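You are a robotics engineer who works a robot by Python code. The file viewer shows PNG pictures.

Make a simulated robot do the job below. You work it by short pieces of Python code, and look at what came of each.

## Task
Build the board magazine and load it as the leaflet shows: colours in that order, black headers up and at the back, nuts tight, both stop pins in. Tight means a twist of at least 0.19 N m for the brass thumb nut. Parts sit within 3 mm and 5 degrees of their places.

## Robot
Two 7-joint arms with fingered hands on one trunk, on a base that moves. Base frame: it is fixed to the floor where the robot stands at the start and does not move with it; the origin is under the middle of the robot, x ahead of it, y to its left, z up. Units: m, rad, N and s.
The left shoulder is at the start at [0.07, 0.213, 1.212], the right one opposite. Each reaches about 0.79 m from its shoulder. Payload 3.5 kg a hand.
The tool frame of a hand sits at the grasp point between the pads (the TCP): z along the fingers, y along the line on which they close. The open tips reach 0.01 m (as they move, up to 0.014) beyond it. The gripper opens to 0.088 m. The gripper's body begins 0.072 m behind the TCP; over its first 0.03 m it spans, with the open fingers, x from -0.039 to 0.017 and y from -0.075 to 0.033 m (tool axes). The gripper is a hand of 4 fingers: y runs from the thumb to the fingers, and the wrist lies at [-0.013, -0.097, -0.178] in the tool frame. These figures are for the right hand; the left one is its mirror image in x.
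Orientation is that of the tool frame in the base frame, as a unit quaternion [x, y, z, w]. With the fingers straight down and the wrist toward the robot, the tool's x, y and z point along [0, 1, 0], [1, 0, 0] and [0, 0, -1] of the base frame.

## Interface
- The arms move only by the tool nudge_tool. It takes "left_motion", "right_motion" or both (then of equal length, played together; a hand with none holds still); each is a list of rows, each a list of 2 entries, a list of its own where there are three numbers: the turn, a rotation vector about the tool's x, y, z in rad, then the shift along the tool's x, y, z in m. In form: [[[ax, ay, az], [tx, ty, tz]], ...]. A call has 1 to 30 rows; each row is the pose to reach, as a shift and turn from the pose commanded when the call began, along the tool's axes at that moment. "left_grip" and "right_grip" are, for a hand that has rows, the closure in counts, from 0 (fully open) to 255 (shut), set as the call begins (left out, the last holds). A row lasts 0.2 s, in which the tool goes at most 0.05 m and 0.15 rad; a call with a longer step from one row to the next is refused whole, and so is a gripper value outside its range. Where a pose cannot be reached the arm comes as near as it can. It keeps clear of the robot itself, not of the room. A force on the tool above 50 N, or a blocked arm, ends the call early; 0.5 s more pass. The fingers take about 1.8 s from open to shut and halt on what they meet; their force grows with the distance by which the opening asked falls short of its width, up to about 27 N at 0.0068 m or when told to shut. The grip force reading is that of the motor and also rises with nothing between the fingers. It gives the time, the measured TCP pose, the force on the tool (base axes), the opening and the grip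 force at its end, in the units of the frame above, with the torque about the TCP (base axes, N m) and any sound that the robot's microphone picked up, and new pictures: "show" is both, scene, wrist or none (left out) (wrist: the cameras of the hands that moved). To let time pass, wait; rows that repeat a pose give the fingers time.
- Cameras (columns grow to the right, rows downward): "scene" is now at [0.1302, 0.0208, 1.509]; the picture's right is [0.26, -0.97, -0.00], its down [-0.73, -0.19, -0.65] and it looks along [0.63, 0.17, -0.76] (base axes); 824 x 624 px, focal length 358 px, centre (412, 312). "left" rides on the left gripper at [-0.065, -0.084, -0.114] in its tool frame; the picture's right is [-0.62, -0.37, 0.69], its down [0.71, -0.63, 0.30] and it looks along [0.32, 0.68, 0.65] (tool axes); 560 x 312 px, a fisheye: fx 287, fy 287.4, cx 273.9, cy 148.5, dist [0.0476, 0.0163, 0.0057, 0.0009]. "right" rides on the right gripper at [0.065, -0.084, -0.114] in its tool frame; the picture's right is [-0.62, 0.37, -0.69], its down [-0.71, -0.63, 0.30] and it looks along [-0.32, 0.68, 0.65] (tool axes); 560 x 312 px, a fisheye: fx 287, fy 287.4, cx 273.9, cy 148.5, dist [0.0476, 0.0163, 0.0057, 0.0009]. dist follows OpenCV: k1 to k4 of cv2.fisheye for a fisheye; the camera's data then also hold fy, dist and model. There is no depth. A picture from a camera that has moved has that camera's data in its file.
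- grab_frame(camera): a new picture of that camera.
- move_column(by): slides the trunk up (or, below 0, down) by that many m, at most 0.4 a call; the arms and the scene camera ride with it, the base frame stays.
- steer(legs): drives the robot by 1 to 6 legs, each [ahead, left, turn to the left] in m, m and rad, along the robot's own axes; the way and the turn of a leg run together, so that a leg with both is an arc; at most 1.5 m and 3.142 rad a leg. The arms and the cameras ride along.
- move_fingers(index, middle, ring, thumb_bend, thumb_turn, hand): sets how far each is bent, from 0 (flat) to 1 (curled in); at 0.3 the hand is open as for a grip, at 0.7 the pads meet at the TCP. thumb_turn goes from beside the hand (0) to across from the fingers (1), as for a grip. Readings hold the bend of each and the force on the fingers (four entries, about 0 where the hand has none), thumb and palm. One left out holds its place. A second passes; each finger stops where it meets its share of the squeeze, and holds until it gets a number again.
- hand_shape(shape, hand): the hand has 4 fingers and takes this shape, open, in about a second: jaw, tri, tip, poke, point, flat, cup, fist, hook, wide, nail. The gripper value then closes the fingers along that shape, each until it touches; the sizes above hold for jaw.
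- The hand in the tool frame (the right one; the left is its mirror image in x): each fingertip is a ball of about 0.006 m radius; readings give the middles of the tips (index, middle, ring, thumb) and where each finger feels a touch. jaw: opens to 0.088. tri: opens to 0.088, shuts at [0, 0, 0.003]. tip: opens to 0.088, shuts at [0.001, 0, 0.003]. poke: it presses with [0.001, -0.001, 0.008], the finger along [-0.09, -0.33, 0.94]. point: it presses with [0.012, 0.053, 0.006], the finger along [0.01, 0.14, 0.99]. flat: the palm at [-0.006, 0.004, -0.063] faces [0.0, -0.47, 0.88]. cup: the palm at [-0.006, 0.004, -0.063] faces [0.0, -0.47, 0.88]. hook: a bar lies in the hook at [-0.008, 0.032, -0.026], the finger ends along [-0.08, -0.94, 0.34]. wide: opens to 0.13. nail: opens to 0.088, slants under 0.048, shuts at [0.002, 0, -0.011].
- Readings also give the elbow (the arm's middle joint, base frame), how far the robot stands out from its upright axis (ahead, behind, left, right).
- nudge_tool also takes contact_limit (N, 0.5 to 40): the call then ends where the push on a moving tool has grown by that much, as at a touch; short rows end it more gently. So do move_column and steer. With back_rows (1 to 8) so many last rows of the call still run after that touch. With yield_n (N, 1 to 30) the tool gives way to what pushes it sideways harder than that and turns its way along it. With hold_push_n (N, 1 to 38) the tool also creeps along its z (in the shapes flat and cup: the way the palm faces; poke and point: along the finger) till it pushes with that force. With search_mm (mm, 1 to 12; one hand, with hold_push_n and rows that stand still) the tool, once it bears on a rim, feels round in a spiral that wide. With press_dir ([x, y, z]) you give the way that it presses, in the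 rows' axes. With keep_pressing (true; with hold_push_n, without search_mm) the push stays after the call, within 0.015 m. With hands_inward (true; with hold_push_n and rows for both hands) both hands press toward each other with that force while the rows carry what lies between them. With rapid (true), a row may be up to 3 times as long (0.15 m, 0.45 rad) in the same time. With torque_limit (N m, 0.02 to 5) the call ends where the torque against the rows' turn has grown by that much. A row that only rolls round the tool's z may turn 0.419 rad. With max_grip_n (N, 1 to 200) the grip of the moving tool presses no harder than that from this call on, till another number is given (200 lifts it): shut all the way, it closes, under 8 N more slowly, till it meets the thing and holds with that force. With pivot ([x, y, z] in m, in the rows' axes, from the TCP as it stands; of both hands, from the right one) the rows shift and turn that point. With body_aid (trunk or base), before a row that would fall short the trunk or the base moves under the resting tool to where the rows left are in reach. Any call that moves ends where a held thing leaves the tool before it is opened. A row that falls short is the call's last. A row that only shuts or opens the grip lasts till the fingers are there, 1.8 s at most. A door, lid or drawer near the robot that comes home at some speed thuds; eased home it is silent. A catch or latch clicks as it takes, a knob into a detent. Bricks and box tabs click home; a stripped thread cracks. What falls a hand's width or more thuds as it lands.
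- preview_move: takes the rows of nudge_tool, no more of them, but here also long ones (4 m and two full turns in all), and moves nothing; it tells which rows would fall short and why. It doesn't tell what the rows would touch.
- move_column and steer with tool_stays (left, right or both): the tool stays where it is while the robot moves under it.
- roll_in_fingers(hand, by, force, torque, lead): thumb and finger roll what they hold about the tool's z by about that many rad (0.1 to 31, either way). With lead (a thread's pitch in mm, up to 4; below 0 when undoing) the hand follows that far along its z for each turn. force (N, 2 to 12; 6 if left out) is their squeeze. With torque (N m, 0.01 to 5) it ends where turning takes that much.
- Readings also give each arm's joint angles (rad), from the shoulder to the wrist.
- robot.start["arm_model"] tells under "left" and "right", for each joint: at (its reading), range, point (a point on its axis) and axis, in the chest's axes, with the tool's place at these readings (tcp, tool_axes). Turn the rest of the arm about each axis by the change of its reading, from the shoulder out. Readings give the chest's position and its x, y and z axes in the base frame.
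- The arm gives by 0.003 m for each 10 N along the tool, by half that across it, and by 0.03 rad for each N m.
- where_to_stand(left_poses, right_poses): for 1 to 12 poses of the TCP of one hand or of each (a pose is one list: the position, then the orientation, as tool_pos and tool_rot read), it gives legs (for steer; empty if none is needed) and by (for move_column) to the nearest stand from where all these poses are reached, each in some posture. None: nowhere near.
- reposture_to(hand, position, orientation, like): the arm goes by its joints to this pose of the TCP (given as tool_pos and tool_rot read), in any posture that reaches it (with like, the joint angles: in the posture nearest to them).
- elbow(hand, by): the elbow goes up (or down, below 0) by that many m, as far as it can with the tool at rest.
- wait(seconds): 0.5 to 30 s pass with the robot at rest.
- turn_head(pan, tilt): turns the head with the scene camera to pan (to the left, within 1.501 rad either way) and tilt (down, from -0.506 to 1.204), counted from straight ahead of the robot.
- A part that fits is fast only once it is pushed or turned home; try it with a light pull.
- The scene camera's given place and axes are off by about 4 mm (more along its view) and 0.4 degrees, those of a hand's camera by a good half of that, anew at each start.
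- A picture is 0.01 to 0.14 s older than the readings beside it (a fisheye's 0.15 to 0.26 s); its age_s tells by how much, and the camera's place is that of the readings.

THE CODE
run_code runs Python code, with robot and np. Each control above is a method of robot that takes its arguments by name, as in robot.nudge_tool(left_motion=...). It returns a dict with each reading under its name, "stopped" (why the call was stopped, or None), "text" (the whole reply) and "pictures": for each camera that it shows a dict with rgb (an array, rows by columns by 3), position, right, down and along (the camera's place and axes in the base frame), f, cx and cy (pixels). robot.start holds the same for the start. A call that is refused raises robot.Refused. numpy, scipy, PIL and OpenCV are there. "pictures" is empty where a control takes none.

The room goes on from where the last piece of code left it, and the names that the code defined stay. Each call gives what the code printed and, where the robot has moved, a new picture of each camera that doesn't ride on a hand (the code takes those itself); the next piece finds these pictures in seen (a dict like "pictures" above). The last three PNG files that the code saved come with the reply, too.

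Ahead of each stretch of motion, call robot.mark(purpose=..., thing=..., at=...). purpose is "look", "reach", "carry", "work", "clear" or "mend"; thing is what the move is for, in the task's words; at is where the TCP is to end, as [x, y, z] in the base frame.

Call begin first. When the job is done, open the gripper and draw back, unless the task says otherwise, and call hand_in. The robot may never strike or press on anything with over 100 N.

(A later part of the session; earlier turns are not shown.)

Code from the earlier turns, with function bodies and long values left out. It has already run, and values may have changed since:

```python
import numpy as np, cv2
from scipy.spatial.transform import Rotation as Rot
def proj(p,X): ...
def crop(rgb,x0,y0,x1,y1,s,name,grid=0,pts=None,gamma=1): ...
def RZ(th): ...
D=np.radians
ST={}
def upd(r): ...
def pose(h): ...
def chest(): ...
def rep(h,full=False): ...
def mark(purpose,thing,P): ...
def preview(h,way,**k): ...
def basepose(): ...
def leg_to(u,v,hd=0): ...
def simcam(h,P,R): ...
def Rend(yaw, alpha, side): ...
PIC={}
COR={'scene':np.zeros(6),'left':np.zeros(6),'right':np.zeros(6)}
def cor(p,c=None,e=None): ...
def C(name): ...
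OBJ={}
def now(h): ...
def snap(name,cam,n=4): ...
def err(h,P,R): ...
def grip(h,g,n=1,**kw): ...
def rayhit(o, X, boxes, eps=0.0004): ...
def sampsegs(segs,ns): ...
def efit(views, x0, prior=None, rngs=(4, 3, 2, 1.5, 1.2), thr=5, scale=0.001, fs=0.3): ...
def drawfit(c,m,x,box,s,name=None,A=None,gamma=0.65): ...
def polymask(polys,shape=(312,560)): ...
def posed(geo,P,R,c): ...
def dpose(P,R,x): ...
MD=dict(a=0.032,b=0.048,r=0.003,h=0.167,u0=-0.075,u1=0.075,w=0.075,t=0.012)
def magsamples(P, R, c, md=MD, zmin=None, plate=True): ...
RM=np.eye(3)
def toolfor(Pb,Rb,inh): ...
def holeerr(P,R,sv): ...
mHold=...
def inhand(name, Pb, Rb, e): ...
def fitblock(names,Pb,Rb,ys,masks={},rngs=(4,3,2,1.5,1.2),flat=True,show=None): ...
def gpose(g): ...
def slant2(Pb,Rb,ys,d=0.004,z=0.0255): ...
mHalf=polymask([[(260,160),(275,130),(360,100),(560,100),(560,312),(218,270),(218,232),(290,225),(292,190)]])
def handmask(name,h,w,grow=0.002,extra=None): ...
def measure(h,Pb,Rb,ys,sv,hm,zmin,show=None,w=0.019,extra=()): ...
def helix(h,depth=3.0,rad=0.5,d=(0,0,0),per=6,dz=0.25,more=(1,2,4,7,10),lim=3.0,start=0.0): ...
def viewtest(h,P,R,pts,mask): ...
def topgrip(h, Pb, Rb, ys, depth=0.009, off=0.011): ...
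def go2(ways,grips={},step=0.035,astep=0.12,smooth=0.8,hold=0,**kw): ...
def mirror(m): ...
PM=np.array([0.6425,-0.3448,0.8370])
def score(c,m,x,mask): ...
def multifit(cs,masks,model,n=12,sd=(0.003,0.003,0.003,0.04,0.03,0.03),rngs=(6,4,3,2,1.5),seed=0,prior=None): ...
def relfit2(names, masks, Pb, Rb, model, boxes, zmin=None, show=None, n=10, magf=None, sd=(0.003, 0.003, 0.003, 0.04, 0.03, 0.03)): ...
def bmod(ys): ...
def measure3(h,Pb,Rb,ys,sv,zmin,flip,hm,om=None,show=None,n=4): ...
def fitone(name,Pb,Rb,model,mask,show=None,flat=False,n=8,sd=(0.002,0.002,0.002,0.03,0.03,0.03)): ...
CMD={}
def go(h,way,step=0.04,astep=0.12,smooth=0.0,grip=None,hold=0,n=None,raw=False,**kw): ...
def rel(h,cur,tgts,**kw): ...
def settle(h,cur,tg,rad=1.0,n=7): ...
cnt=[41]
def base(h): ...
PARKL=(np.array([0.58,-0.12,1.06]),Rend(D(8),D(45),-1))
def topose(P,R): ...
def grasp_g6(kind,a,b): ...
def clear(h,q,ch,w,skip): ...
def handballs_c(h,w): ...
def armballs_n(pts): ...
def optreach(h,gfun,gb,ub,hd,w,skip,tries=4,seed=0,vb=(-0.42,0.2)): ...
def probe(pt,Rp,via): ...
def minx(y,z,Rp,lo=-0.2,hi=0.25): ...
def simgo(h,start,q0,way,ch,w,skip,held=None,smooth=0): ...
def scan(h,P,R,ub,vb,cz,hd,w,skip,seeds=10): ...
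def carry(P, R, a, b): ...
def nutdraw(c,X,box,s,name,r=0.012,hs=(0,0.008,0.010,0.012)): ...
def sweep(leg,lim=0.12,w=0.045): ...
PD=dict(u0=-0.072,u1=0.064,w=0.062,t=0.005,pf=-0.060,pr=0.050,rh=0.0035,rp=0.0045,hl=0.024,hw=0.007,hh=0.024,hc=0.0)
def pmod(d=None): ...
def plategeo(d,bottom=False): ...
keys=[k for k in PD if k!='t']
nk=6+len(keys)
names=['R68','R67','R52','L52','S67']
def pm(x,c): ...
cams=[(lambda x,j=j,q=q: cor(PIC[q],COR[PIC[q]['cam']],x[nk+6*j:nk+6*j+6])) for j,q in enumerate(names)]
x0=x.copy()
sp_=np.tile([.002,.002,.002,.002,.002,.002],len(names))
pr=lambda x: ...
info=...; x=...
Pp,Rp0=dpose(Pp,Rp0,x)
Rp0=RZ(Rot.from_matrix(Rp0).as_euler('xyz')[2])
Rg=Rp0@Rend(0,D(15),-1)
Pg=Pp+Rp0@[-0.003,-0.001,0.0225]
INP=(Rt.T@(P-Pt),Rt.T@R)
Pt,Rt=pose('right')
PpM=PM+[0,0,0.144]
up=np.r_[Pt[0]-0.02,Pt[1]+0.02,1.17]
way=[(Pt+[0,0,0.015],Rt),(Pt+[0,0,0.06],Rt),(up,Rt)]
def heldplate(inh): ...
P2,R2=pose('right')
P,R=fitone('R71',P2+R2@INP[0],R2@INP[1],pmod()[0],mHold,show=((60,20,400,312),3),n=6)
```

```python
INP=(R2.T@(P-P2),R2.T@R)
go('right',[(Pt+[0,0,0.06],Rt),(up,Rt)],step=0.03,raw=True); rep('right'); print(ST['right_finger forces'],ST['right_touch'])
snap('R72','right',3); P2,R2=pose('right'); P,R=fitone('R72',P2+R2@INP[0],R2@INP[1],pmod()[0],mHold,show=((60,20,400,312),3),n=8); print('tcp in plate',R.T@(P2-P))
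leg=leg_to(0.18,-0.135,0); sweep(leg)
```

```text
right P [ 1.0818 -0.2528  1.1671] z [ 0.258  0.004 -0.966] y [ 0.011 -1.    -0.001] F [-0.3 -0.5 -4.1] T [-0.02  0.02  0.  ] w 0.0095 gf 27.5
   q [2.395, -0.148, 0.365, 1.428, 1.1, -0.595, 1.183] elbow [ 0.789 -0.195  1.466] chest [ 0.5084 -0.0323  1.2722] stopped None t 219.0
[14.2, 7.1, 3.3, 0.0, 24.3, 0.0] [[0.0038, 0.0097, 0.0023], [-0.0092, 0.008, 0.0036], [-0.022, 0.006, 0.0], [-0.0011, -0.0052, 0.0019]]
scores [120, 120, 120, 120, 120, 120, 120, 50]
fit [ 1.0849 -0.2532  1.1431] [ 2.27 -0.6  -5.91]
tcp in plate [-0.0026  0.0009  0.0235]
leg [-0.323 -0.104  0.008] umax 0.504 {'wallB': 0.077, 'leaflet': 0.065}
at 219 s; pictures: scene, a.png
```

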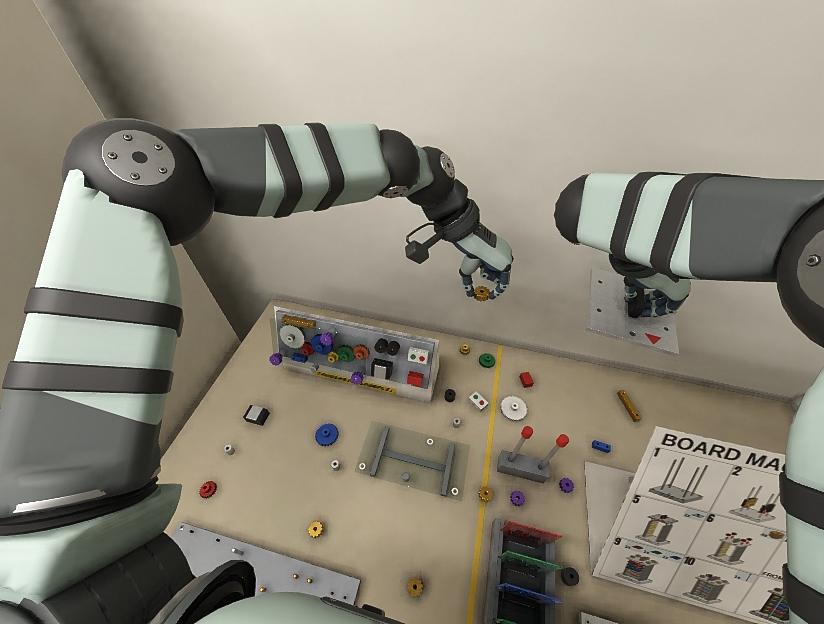

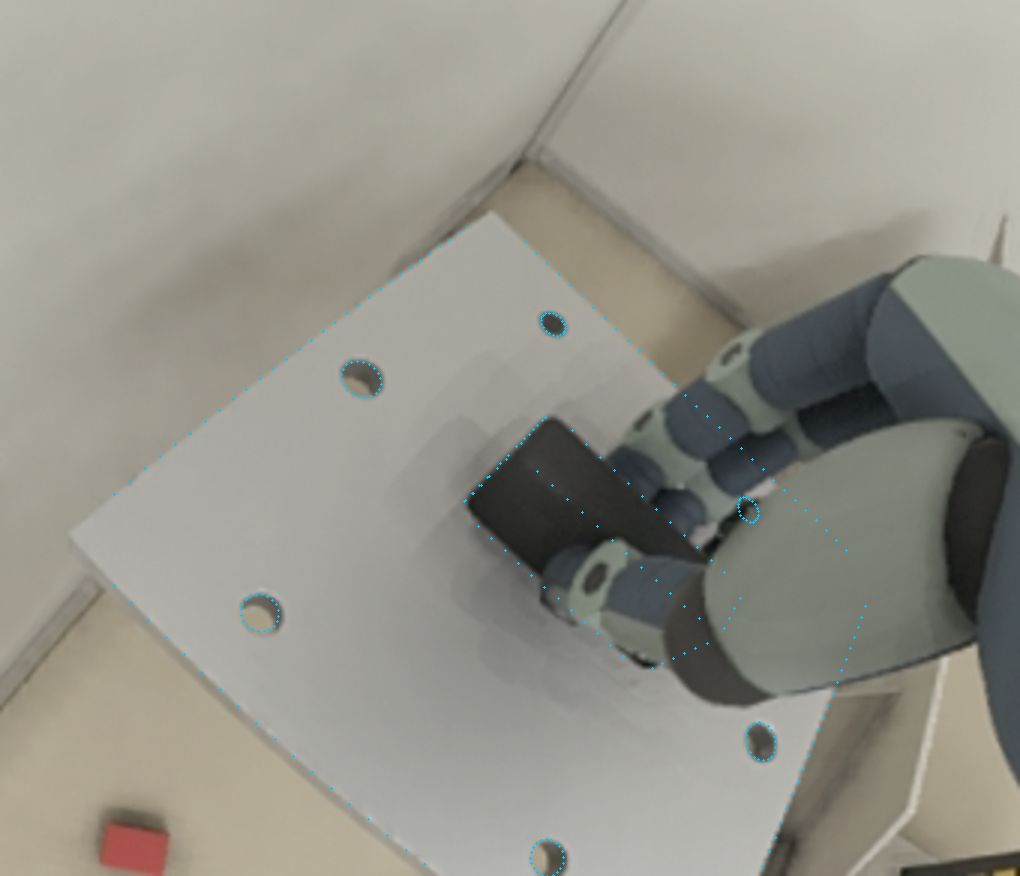

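```python
INP=(R2.T@(P-P2),R2.T@R)
t0=ST['time']; r=upd(robot.steer(legs=[leg])); print(r['stopped'],basepose(),ST['time']-t0); rep('right'); rep('left'); print(ST['right_finger forces'],ST['left_finger forces'])
snap('R73','right',3); P2,R2=pose('right'); P,R=fitone('R73',P2+R2@INP[0],R2@INP[1],pmod()[0],mHold,n=8); print('tcp in plate',R.T@(P2-P))
INP=(R2.T@(P-P2),R2.T@R)
Ph,Rh=toolfor(PM+[0,0,0.1652+0.014],np.eye(3),INP); Pe,_=toolfor(PpM,np.eye(3),INP)
wR=[(Ph+[0.01,0,0.04],Rh),(Ph,Rh)]
print(simgo('right',pose('right'),ST['right_joint angles'],wR,chest(),0.012,[],held=heldplate(INP))[:4]); print(preview('right',wR+[(Pe,Rh)]))
print(simgo('left',pose('left'),ST['left_joint angles'],[PARKL],chest(),0.025,[])[:4]); print(preview('left',[PARKL]))
```

```text
None (array([ 0.1866, -0.1337]), np.float64(-0.0025565089028545818)) 2.8000000000000114
right P [ 0.7656 -0.3521  1.1666] z [ 0.257  0.01  -0.966] y [ 0.025 -1.    -0.003] F [-1.1  0.3 -3.5] T [ 0.02  0.03 -0.01] w 0.0094 gf 26.8
   q [2.396, -0.145, 0.367, 1.435, 1.096, -0.588, 1.182] elbow [ 0.475 -0.293  1.465] chest [ 0.1919 -0.1347  1.2712] stopped None t 221.8
left P [ 0.7299 -0.1249  1.1552] z [ 0.002 -0.002 -1.   ] y [ 0.077 -0.997  0.002] F [ 1.1  0.  -0.1] T [0.   0.01 0.02] w 0.0206 gf 7.5
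   q [2.168, 0.291, 0.887, 1.379, 0.347, -0.777, -1.475] elbow [0.508 0.141 1.418] chest [ 0.1919 -0.1347  1.2712] stopped None t 221.8
[14.2, 6.3, 4.2, 0.1, 24.5, 0.0] [5.8, 0.1, 0.0, 0.1, 5.9, 0.1]
scores [106, 106, 106, 106, 106, 106, 48, 44]
fit [ 0.7696 -0.3525  1.1446] [ 2.23 -0.76 -4.82]
tcp in plate [-0.0021  0.0008  0.0234]
(array([ 2.3158, -0.0975,  0.5352,  2.0757,  1.0686, -0.1663,  1.7262]), np.float64(0.0), np.float64(0.27), {'rodFL': (0.012, 1.0, [-0.04, -0.06, 0.01]), 'rodFR': (0.012, 1.0, [-0.05, 0.05, 0.01]), 'rodBL': (0.01, 1.0, [0.04, -0.05, 0.03]), 'rodBR': (0.01, 1.0, [0.02, 0.06, 0.03]), 'colL': (0.03, 1.0, [-0.02, -0.04, 0.02]), 'colR': (0.03, 1.0, [-0.02, 0.03, 0.02])})
every row is in reach
right fingertips at the last pose, as now bent (base frame): [[0.728, -0.11, 1.002], [0.717, -0.116, 0.999], [0.704, -0.12, 0.998], [0.716, -0.094, 1.001]]
(array([ 1.288 ,  0.4824,  1.8315,  2.4633,  1.4161,  0.9565, -1.5494]), np.float64(0.0117), np.float64(0.05), {})
every row is in reach
left fingertips at the last pose, as now bent (base frame): [[0.595, 0.075, 1.057], [0.559, 0.077, 1.101], [0.563, 0.081, 1.114], [0.579, 0.104, 1.058]]
at 222 s; pictures: scene
```

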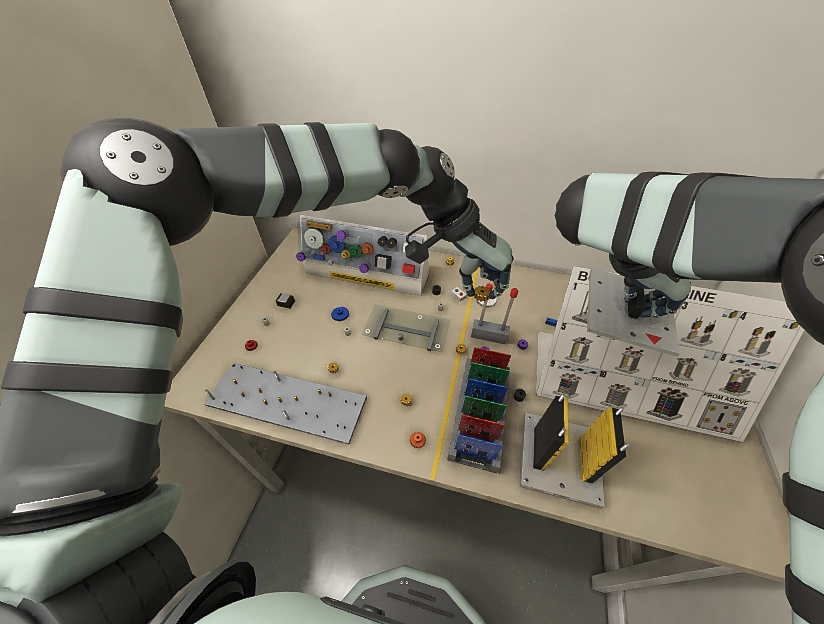

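```python
tips=np.array([PM+[su*0.032,sv*0.048,0.1652] for su in(-1,1) for sv in(1,-1)]); corn=np.array([PM+[a,b,0.185] for a in(-0.073,0.063) for b in(0.062,-0.062)]); bs=np.array([PM+[-0.078,b,0] for b in(0.075,-0.075)])
for P_,yaw,al in(((0.60,-0.13,1.03),8,35),((0.61,-0.13,1.01),5,30),((0.62,-0.14,1.0),5,40),((0.61,-0.14,1.0),0,45),((0.60,-0.13,1.0),-5,35),((0.62,-0.14,0.99),-10,30)):
    tg=(np.array(P_),Rend(D(yaw),D(al),-1)); c=simcam('left',*tg); q,me,mm,res,_=simgo('left',pose('left'),ST['left_joint angles'],[tg],chest(),0.025,[])
    print(P_,yaw,al,'cam',c['position'].round(3),q.round(2),me,mm,res); print('   tips',proj(c,tips).round().tolist(),'corn',proj(c,corn).round().tolist(),'base',proj(c,bs).round().tolist())
```

```text
(0.6, -0.13, 1.03) 8 35 cam [ 0.471 -0.063  1.086] [ 2.1   0.32  0.78  2.34  0.27  0.71 -1.6 ] 0.0001 0.17 {}
   tips [[245.0, 54.0], [223.0, 16.0], [239.0, 104.0], [220.0, 60.0]] corn [[232.0, 21.0], [206.0, -20.0], [224.0, 135.0], [204.0, 75.0]] base [[404.0, 29.0], [336.0, -19.0]]
(0.61, -0.13, 1.01) 5 30 cam [ 0.49  -0.056  1.076] [ 2.04  0.37  0.76  2.24  0.18  0.54 -1.73] 0.0001 0.27 {}
   tips [[226.0, 55.0], [208.0, 20.0], [219.0, 109.0], [203.0, 65.0]] corn [[214.0, 18.0], [194.0, -17.0], [201.0, 140.0], [186.0, 80.0]] base [[390.0, 38.0], [324.0, -7.0]]
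(0.62, -0.14, 1.0) 5 40 cam [ 0.49  -0.066  1.045] [ 1.95  0.31  0.73  2.24  0.08  0.78 -1.9 ] 0.0001 0.27 {'board0': (0.063, 1.0, [-0.0, 0.02, 0.0]), 'board1': (0.059, 1.0, [-0.0, 0.02, 0.0])}
   tips [[215.0, 51.0], [198.0, 15.0], [219.0, 106.0], [202.0, 62.0]] corn [[191.0, 15.0], [176.0, -20.0], [206.0, 141.0], [188.0, 80.0]] base [[393.0, 5.0], [318.0, -34.0]]
(0.61, -0.14, 1.0) 0 45 cam [ 0.483 -0.055  1.034] [ 1.88  0.38  0.7   2.29 -0.11  0.83 -2.24] 0.0001 0.23 {'board0': (0.06, 1.0, [-0.0, 0.02, 0.0]), 'board1': (0.061, 1.0, [-0.0, 0.02, 0.0])}
   tips [[217.0, 73.0], [200.0, 40.0], [227.0, 126.0], [209.0, 85.0]] corn [[189.0, 43.0], [176.0, 9.0], [218.0, 160.0], [198.0, 102.0]] base [[384.0, 10.0], [312.0, -20.0]]
(0.6, -0.13, 1.0) -5 35 cam [ 0.489 -0.035  1.056] [ 1.96  0.45  0.71  2.26  0.02  0.53 -2.1 ] 0.0002 0.25 {'board0': (0.058, 1.0, [-0.0, 0.02, 0.0]), 'board1': (0.066, 1.0, [-0.0, 0.02, 0.0])}
   tips [[215.0, 92.0], [199.0, 62.0], [217.0, 144.0], [201.0, 106.0]] corn [[195.0, 58.0], [181.0, 29.0], [204.0, 176.0], [188.0, 122.0]] base [[372.0, 51.0], [307.0, 21.0]]
(0.62, -0.14, 0.99) -10 30 cam [ 0.523 -0.037  1.056] [ 1.96  0.41  0.71  2.1   0.03  0.27 -2.08] 0.0001 0.41 {'board1': (0.05, 1.0, [-0.0, 0.02, 0.0]), 'board0': (0.052, 1.0, [-0.0, 0.02, 0.0]), 'board2': (0.068, 1.0, [-0.0, -0.02, 0.0])}
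   tips [[205.0, 90.0], [190.0, 66.0], [204.0, 148.0], [190.0, 113.0]] corn [[187.0, 50.0], [174.0, 32.0], [188.0, 182.0], [175.0, 131.0]] base [[368.0, 57.0], [301.0, 33.0]]
at 222 s; pictures: none, as the robot has not moved
```

```python
OBSL=(np.array([0.607,-0.13,1.015]),Rend(D(5),D(34),-1))
mark('carry','top plate',Pe)
go2({'right':wR,'left':[OBSL]},step=0.025,astep=0.1,hold=1); rep('right'); rep('left'); CMD.clear(); print(ST['right_finger forces'],ST['left_finger forces'])
now('right'); now('left')
snap('L74','left',5); snap('R74','right',5); snap('S74','scene',5)
crop(PIC['L74']['rgb'],0,0,560,312,3,'a.png',gamma=0.7,grid=20); crop(PIC['R74']['rgb'],0,0,560,312,3,'b.png',gamma=0.7,grid=20); crop(PIC['S74']['rgb'],500,330,680,520,6,'c.png',gamma=0.7,grid=20)
```

```text
right P [ 0.6412 -0.3417  1.0384] z [ 0.243 -0.005 -0.97 ] y [ 0.113 -0.993  0.033] F [-1.2 -0.1 -5.3] T [-0.02 -0.02 -0.02] w 0.0094 gf 26.6
   q [2.325, -0.099, 0.538, 2.089, 1.061, -0.166, 1.735] elbow [ 0.486 -0.303  1.455] chest [ 0.191  -0.1348  1.2717] stopped None t 224.8
left P [ 0.6075 -0.1277  1.0143] z [ 0.557  0.05  -0.829] y [ 0.088 -0.996 -0.   ] F [ 0.7 -0.6 -0.3] T [-0.03 -0.02  0.04] w 0.0206 gf 7.0
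   q [2.047, 0.365, 0.742, 2.299, 0.164, 0.651, -1.772] elbow [0.518 0.167 1.382] chest [ 0.191  -0.1348  1.2717] stopped None t 224.8
[14.1, 6.2, 4.2, 0.0, 24.6, 0.0] [5.7, 0.1, 0.0, 0.0, 5.9, 0.1]
at 225 s; pictures: scene, a.png, b.png, c.png
```

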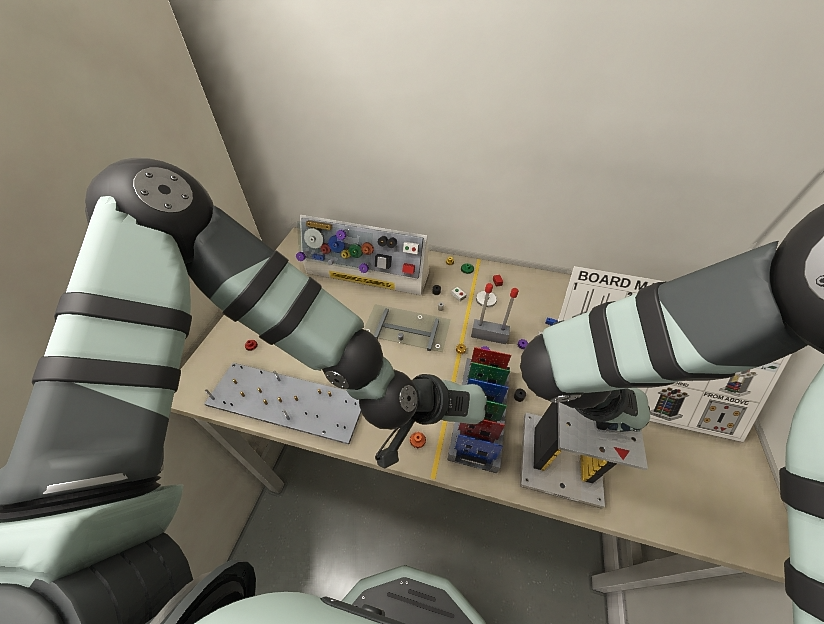

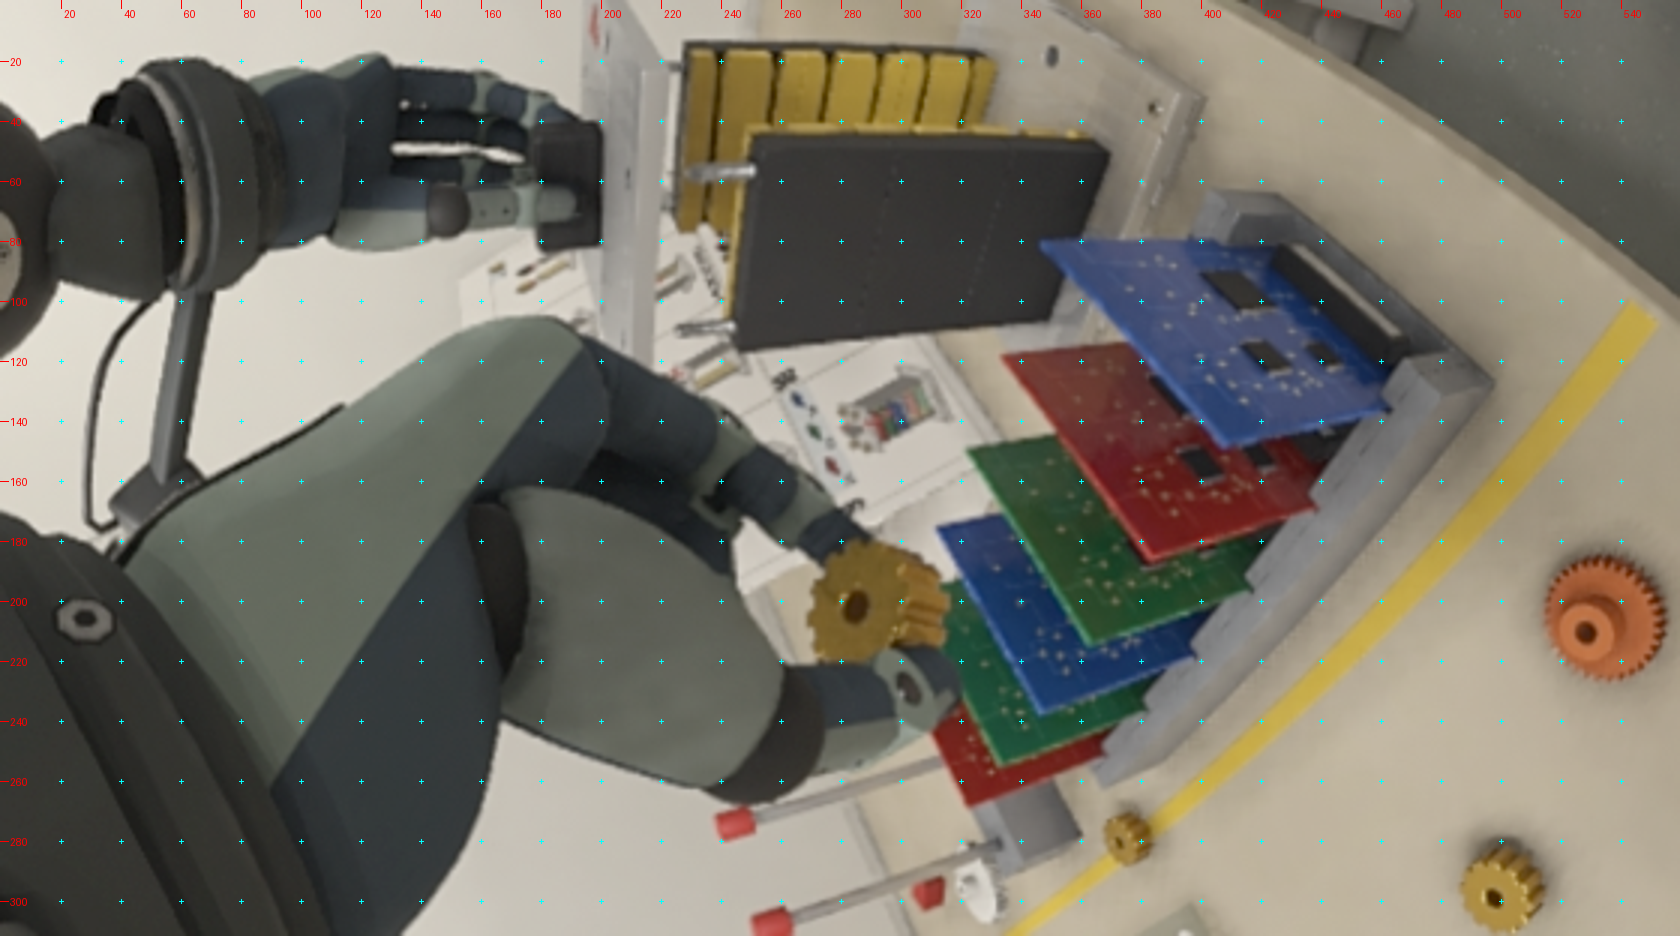

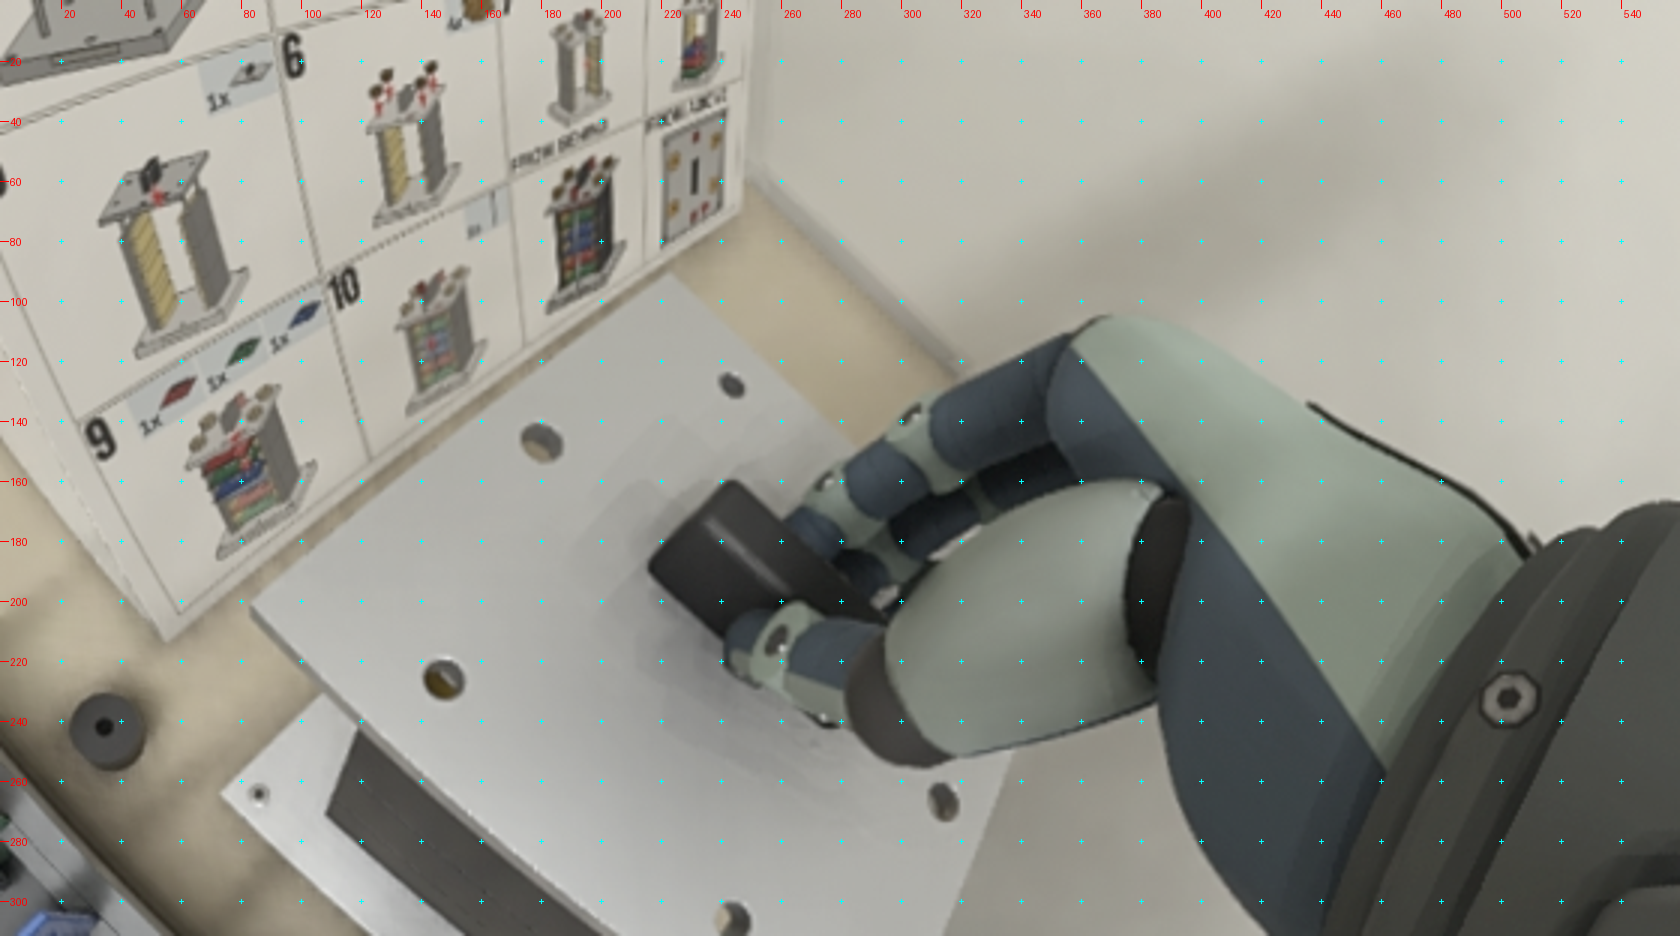

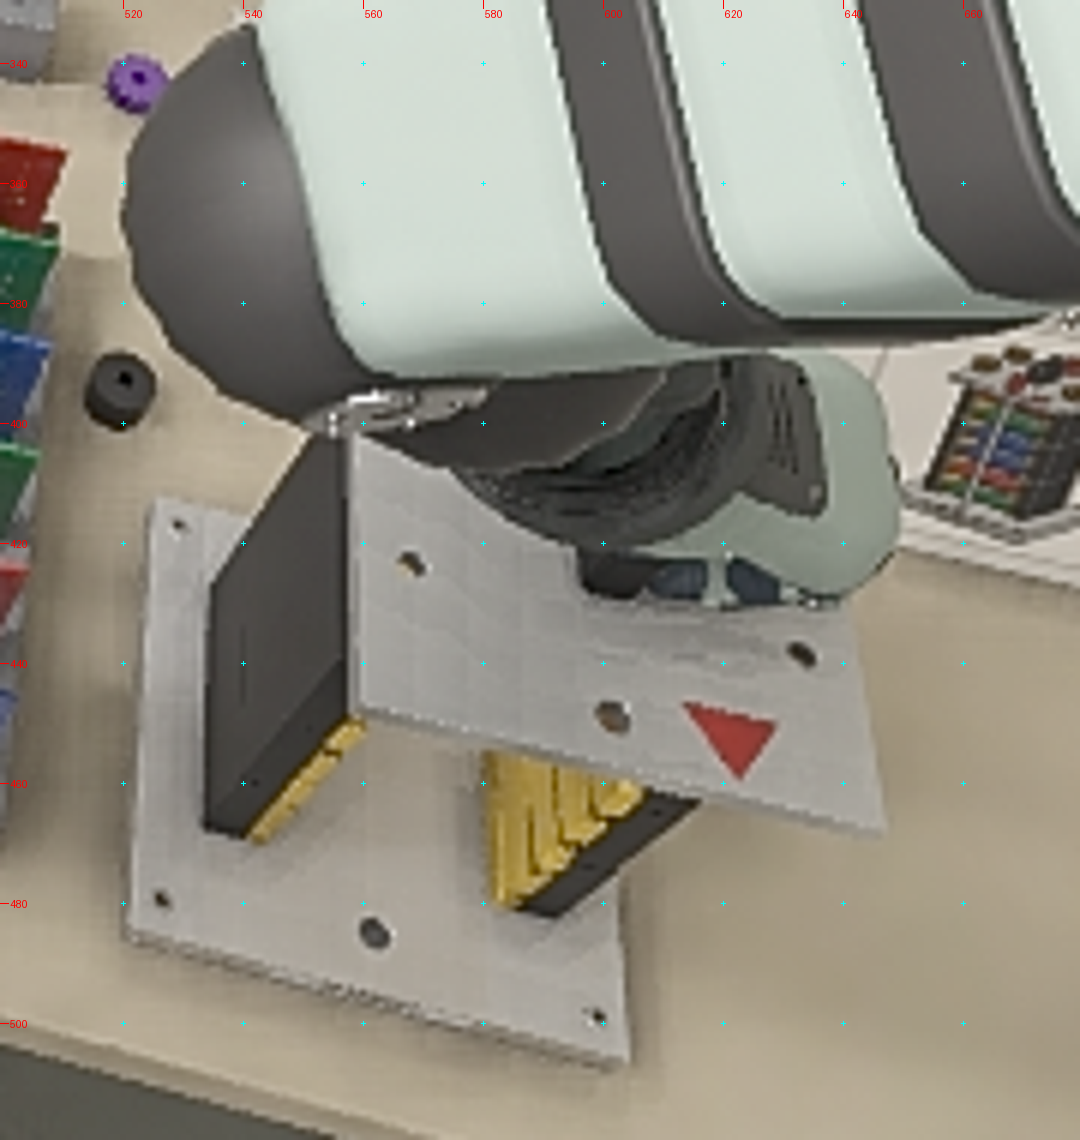

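```python
ZM={1:0.144,-1:0.144}
def colsamples(c):
    S=[];N=[]
    for sv in(1,-1):
        yo=sv*0.0545; yi=sv*0.041
        for x in(-0.042,0.042): S.append(((x,yo,0),(x,yo,0.144))); N.append(20)
        for z in(0,0.144): S.append(((-0.042,yo,z),(0.042,yo,z))); N.append(12)
        S.append(((-0.042,yo,0),(-0.042,yi,0))); N.append(3)
    X,T=sampsegs(S,N); boxes=[((-0.042,min(s*0.035,s*0.0545),0),(0.042,max(s*0.035,s*0.0545),0.144)) for s in(1,-1)]
    return X@RM.T+PM,T@RM.T,~rayhit(RM.T@(c['position']-PM),X,boxes,0.00015)
def magf2(c):
    a=magsamples(PM,RM,c,zmin=ZM); b=colsamples(c); return tuple(np.concatenate([x,y]) for x,y in zip(a,b))
PD['t']=0.005
def pmodel(P,R,c): 
    g=PG; X,T,V=posed(g,P,R,c)
    if c.get('cam')=='right': V=V&(g[0][:,2]>1e-4)
    return X,T,V
PG=plategeo(PD,True)
mNutL=polymask([[(0,168),(35,175),(115,133),(150,110),(185,102),(240,130),(300,175),(318,195),(322,240),(250,272),(165,245),(140,312),(0,312)],[(345,76),(397,76),(400,58),(560,58),(560,312),(300,312),(310,170),(332,115),(362,110)]])
mPlR=polymask([[(258,170),(275,150),(365,100),(560,100),(560,312),(378,312),(383,238),(305,260),(238,228),(236,205),(262,197),(290,203)]])
def mplate(Pb,Rb,show=None,n=3,k=None):
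    if k is None:
        cnt[0]+=1; k=cnt[0]; now('right'); now('left'); snap('R%d'%k,'right',6); snap('L%d'%k,'left',6); snap('S%d'%k,'scene',6)
    a,b,c='R%d'%k,'L%d'%k,'S%d'%k
    masks={a:mPlR,b:mNutL,c:handmask(c,'right',0.012,grow=0.0)}
    A,x,cs=relfit2([a,b,c],masks,Pb,Rb,pmodel,PG[2],show=show,n=n,magf=magf2,sd=(0.0015,0.0015,0.001,0.01,0.01,0.015))
    for su in(-1,1):
        for sv in(1,-1): print('  hole',su,sv,((A[0]+A[1]@[su*0.032,sv*0.048,0]-(PM+RM@[su*0.032,sv*0.048,MD['h']]))*1000).round(2))
    print('  euler',np.degrees(Rot.from_matrix(RM.T@A[1]).as_euler('xyz')).round(2))
    inh,cur=inhand(a,*A,x[6:12]); return inh,cur,A,cs
cnt[0]=74
P2,R2=pose('right'); P,R=fitone('R74',P2+R2@INP[0],R2@INP[1],pmodel,mPlR,n=4)
SHP=[((60,80,350,312),4),((170,0,410,140),6),((510,390,660,515),8)]
INP,cur,A,cs=mplate(P,R,show=SHP,k=74)
```

```text
scores [140, 140, 140, 140]
fit [ 0.6427 -0.3433  1.0176] [ 0.1  -0.03  0.28]
scores [287, 287, 287]
med 0.202 n [46, 187, 159, 185, 123, 157] cam err [ 0.5 -1.1  0.3 -1.8 -1.8  0.1  1.2  1.4  0.5 -0.6 -2.1 -1.1  1.4 -0.3 -0.4  0.8  0.8 -0.7] sd [0.16 0.18 0.19 1.59 1.45 1.5 ]
  hole -1 1 [ 0.69  0.   15.87]
  hole -1 -1 [ 1.26  0.01 15.58]
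  hole 1 1 [ 0.69  0.38 16.24]
  hole 1 -1 [ 1.26  0.38 15.96]
  euler [ 0.17 -0.33  0.34]
at 225 s; pictures: a.png, b.png, c.png
```

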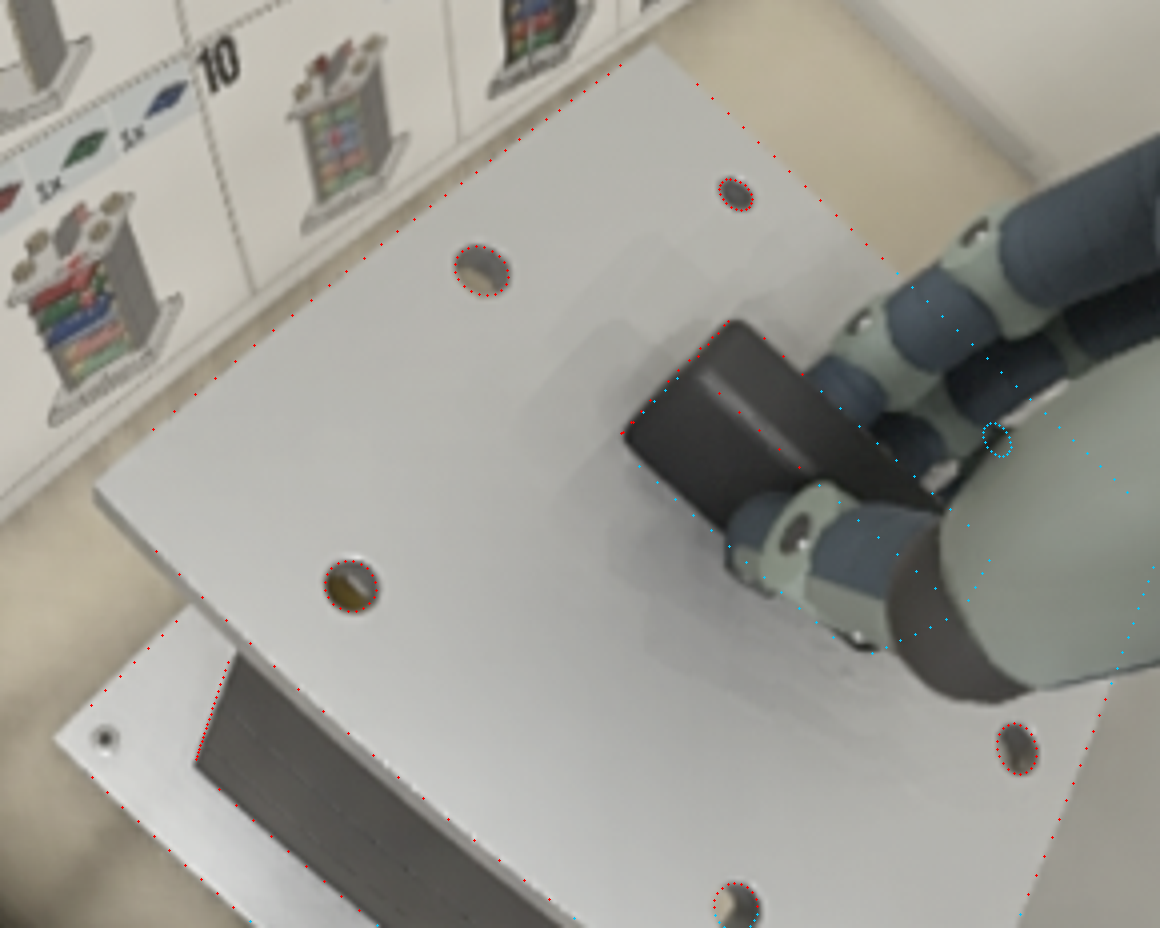

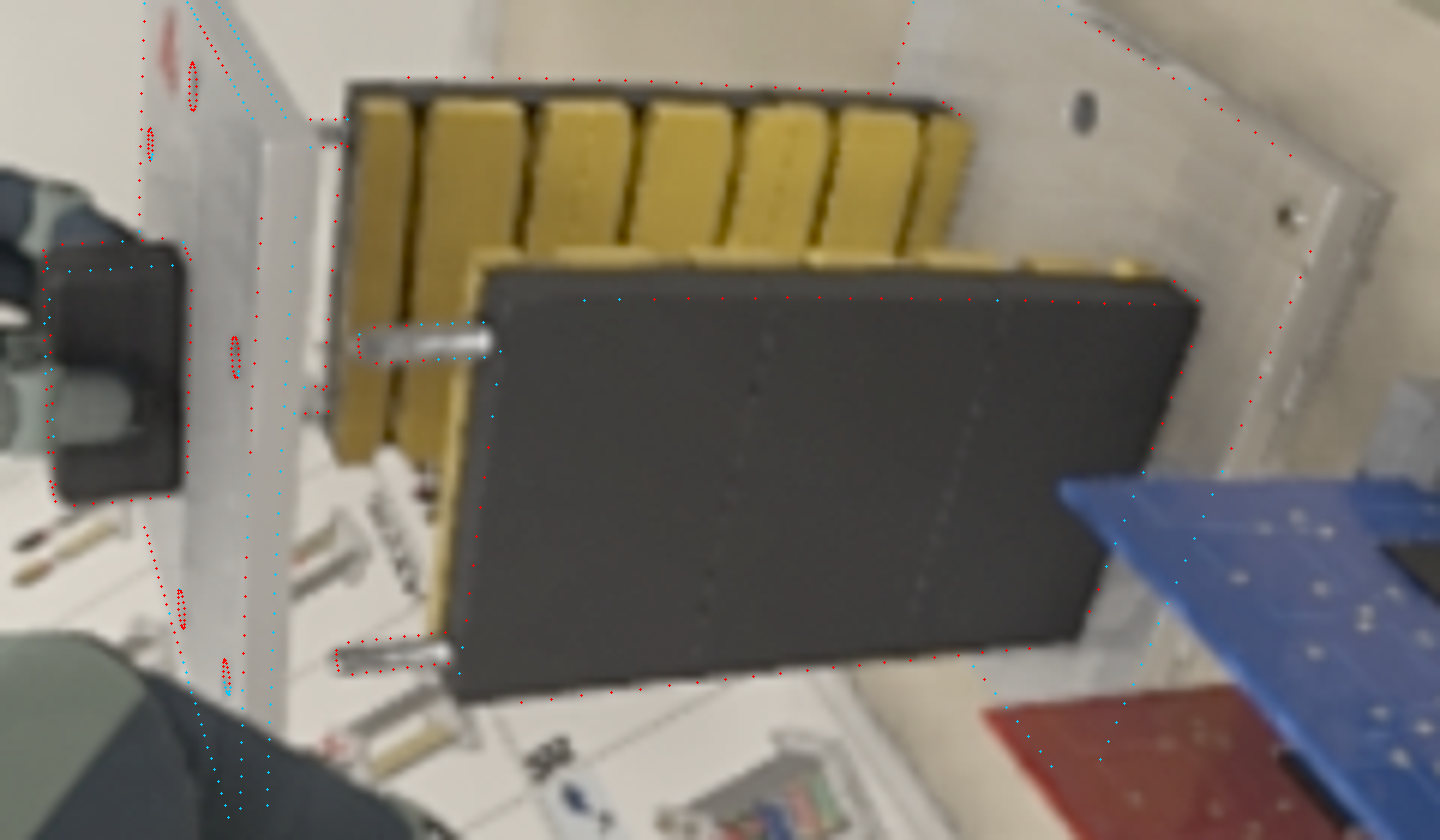

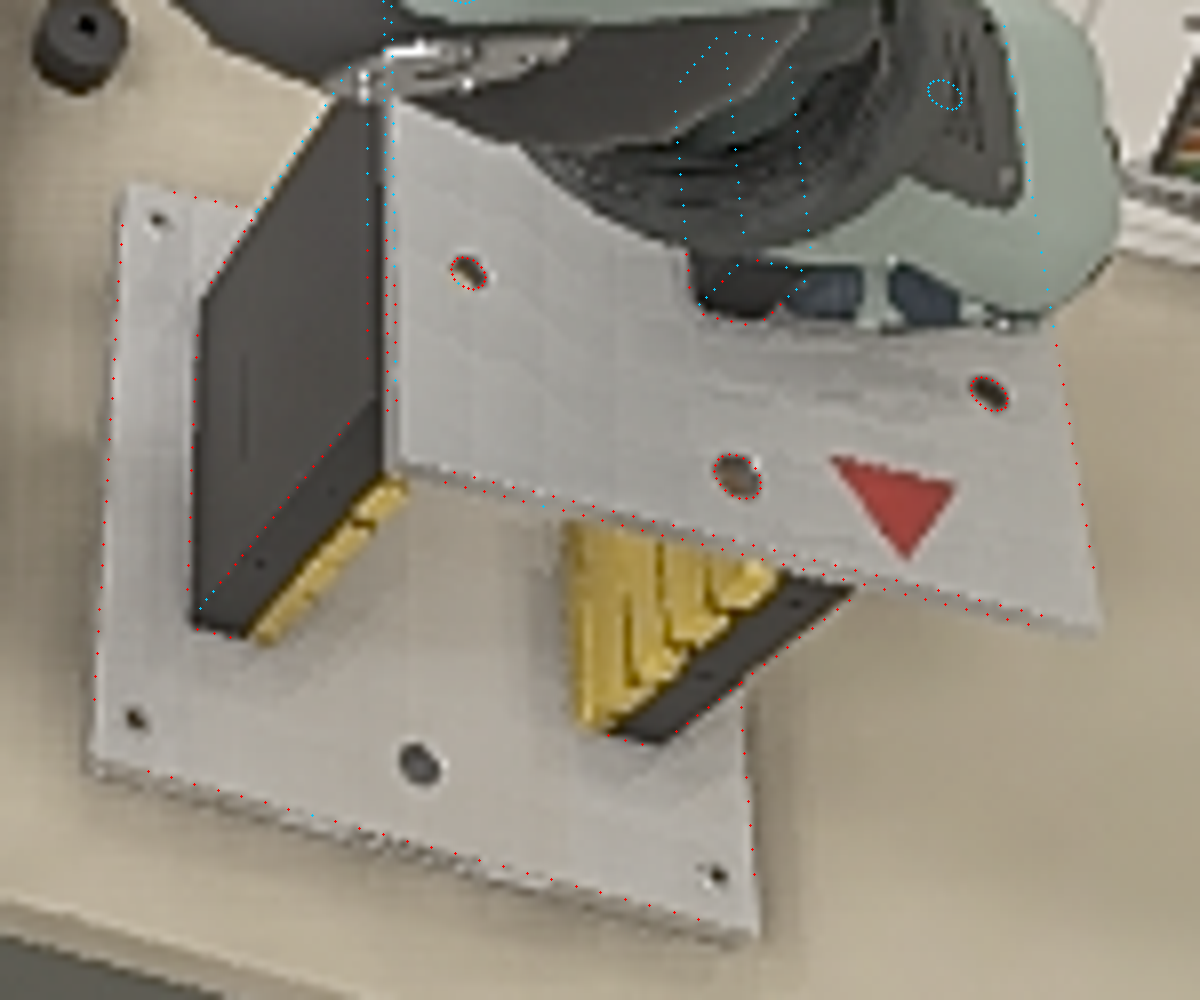

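```python
PD['t']=0.008; PG=plategeo(PD,True)
INP,cur,A,cs=mplate(A[0]-[0,0,0.003],A[1],show=SHP,k=74)
```

```text
scores [342, 342, 342]
med 0.178 n [46, 186, 156, 221, 123, 157] cam err [ 0.8 -1.5  0.3 -0.7 -1.2  0.4  1.2  1.2  0.7 -0.1 -1.7 -0.9  0.7  0.3  0.1  0.4  0.2 -0.7] sd [0.15 0.17 0.18 1.4  1.32 1.43]
  hole -1 1 [ 0.86 -0.23 12.87]
  hole -1 -1 [ 1.49 -0.23 12.43]
  hole 1 1 [ 0.86  0.19 13.26]
  hole 1 -1 [ 1.49  0.19 12.82]
  euler [ 0.26 -0.35  0.38]
at 225 s; pictures: a.png, b.png, c.png
```

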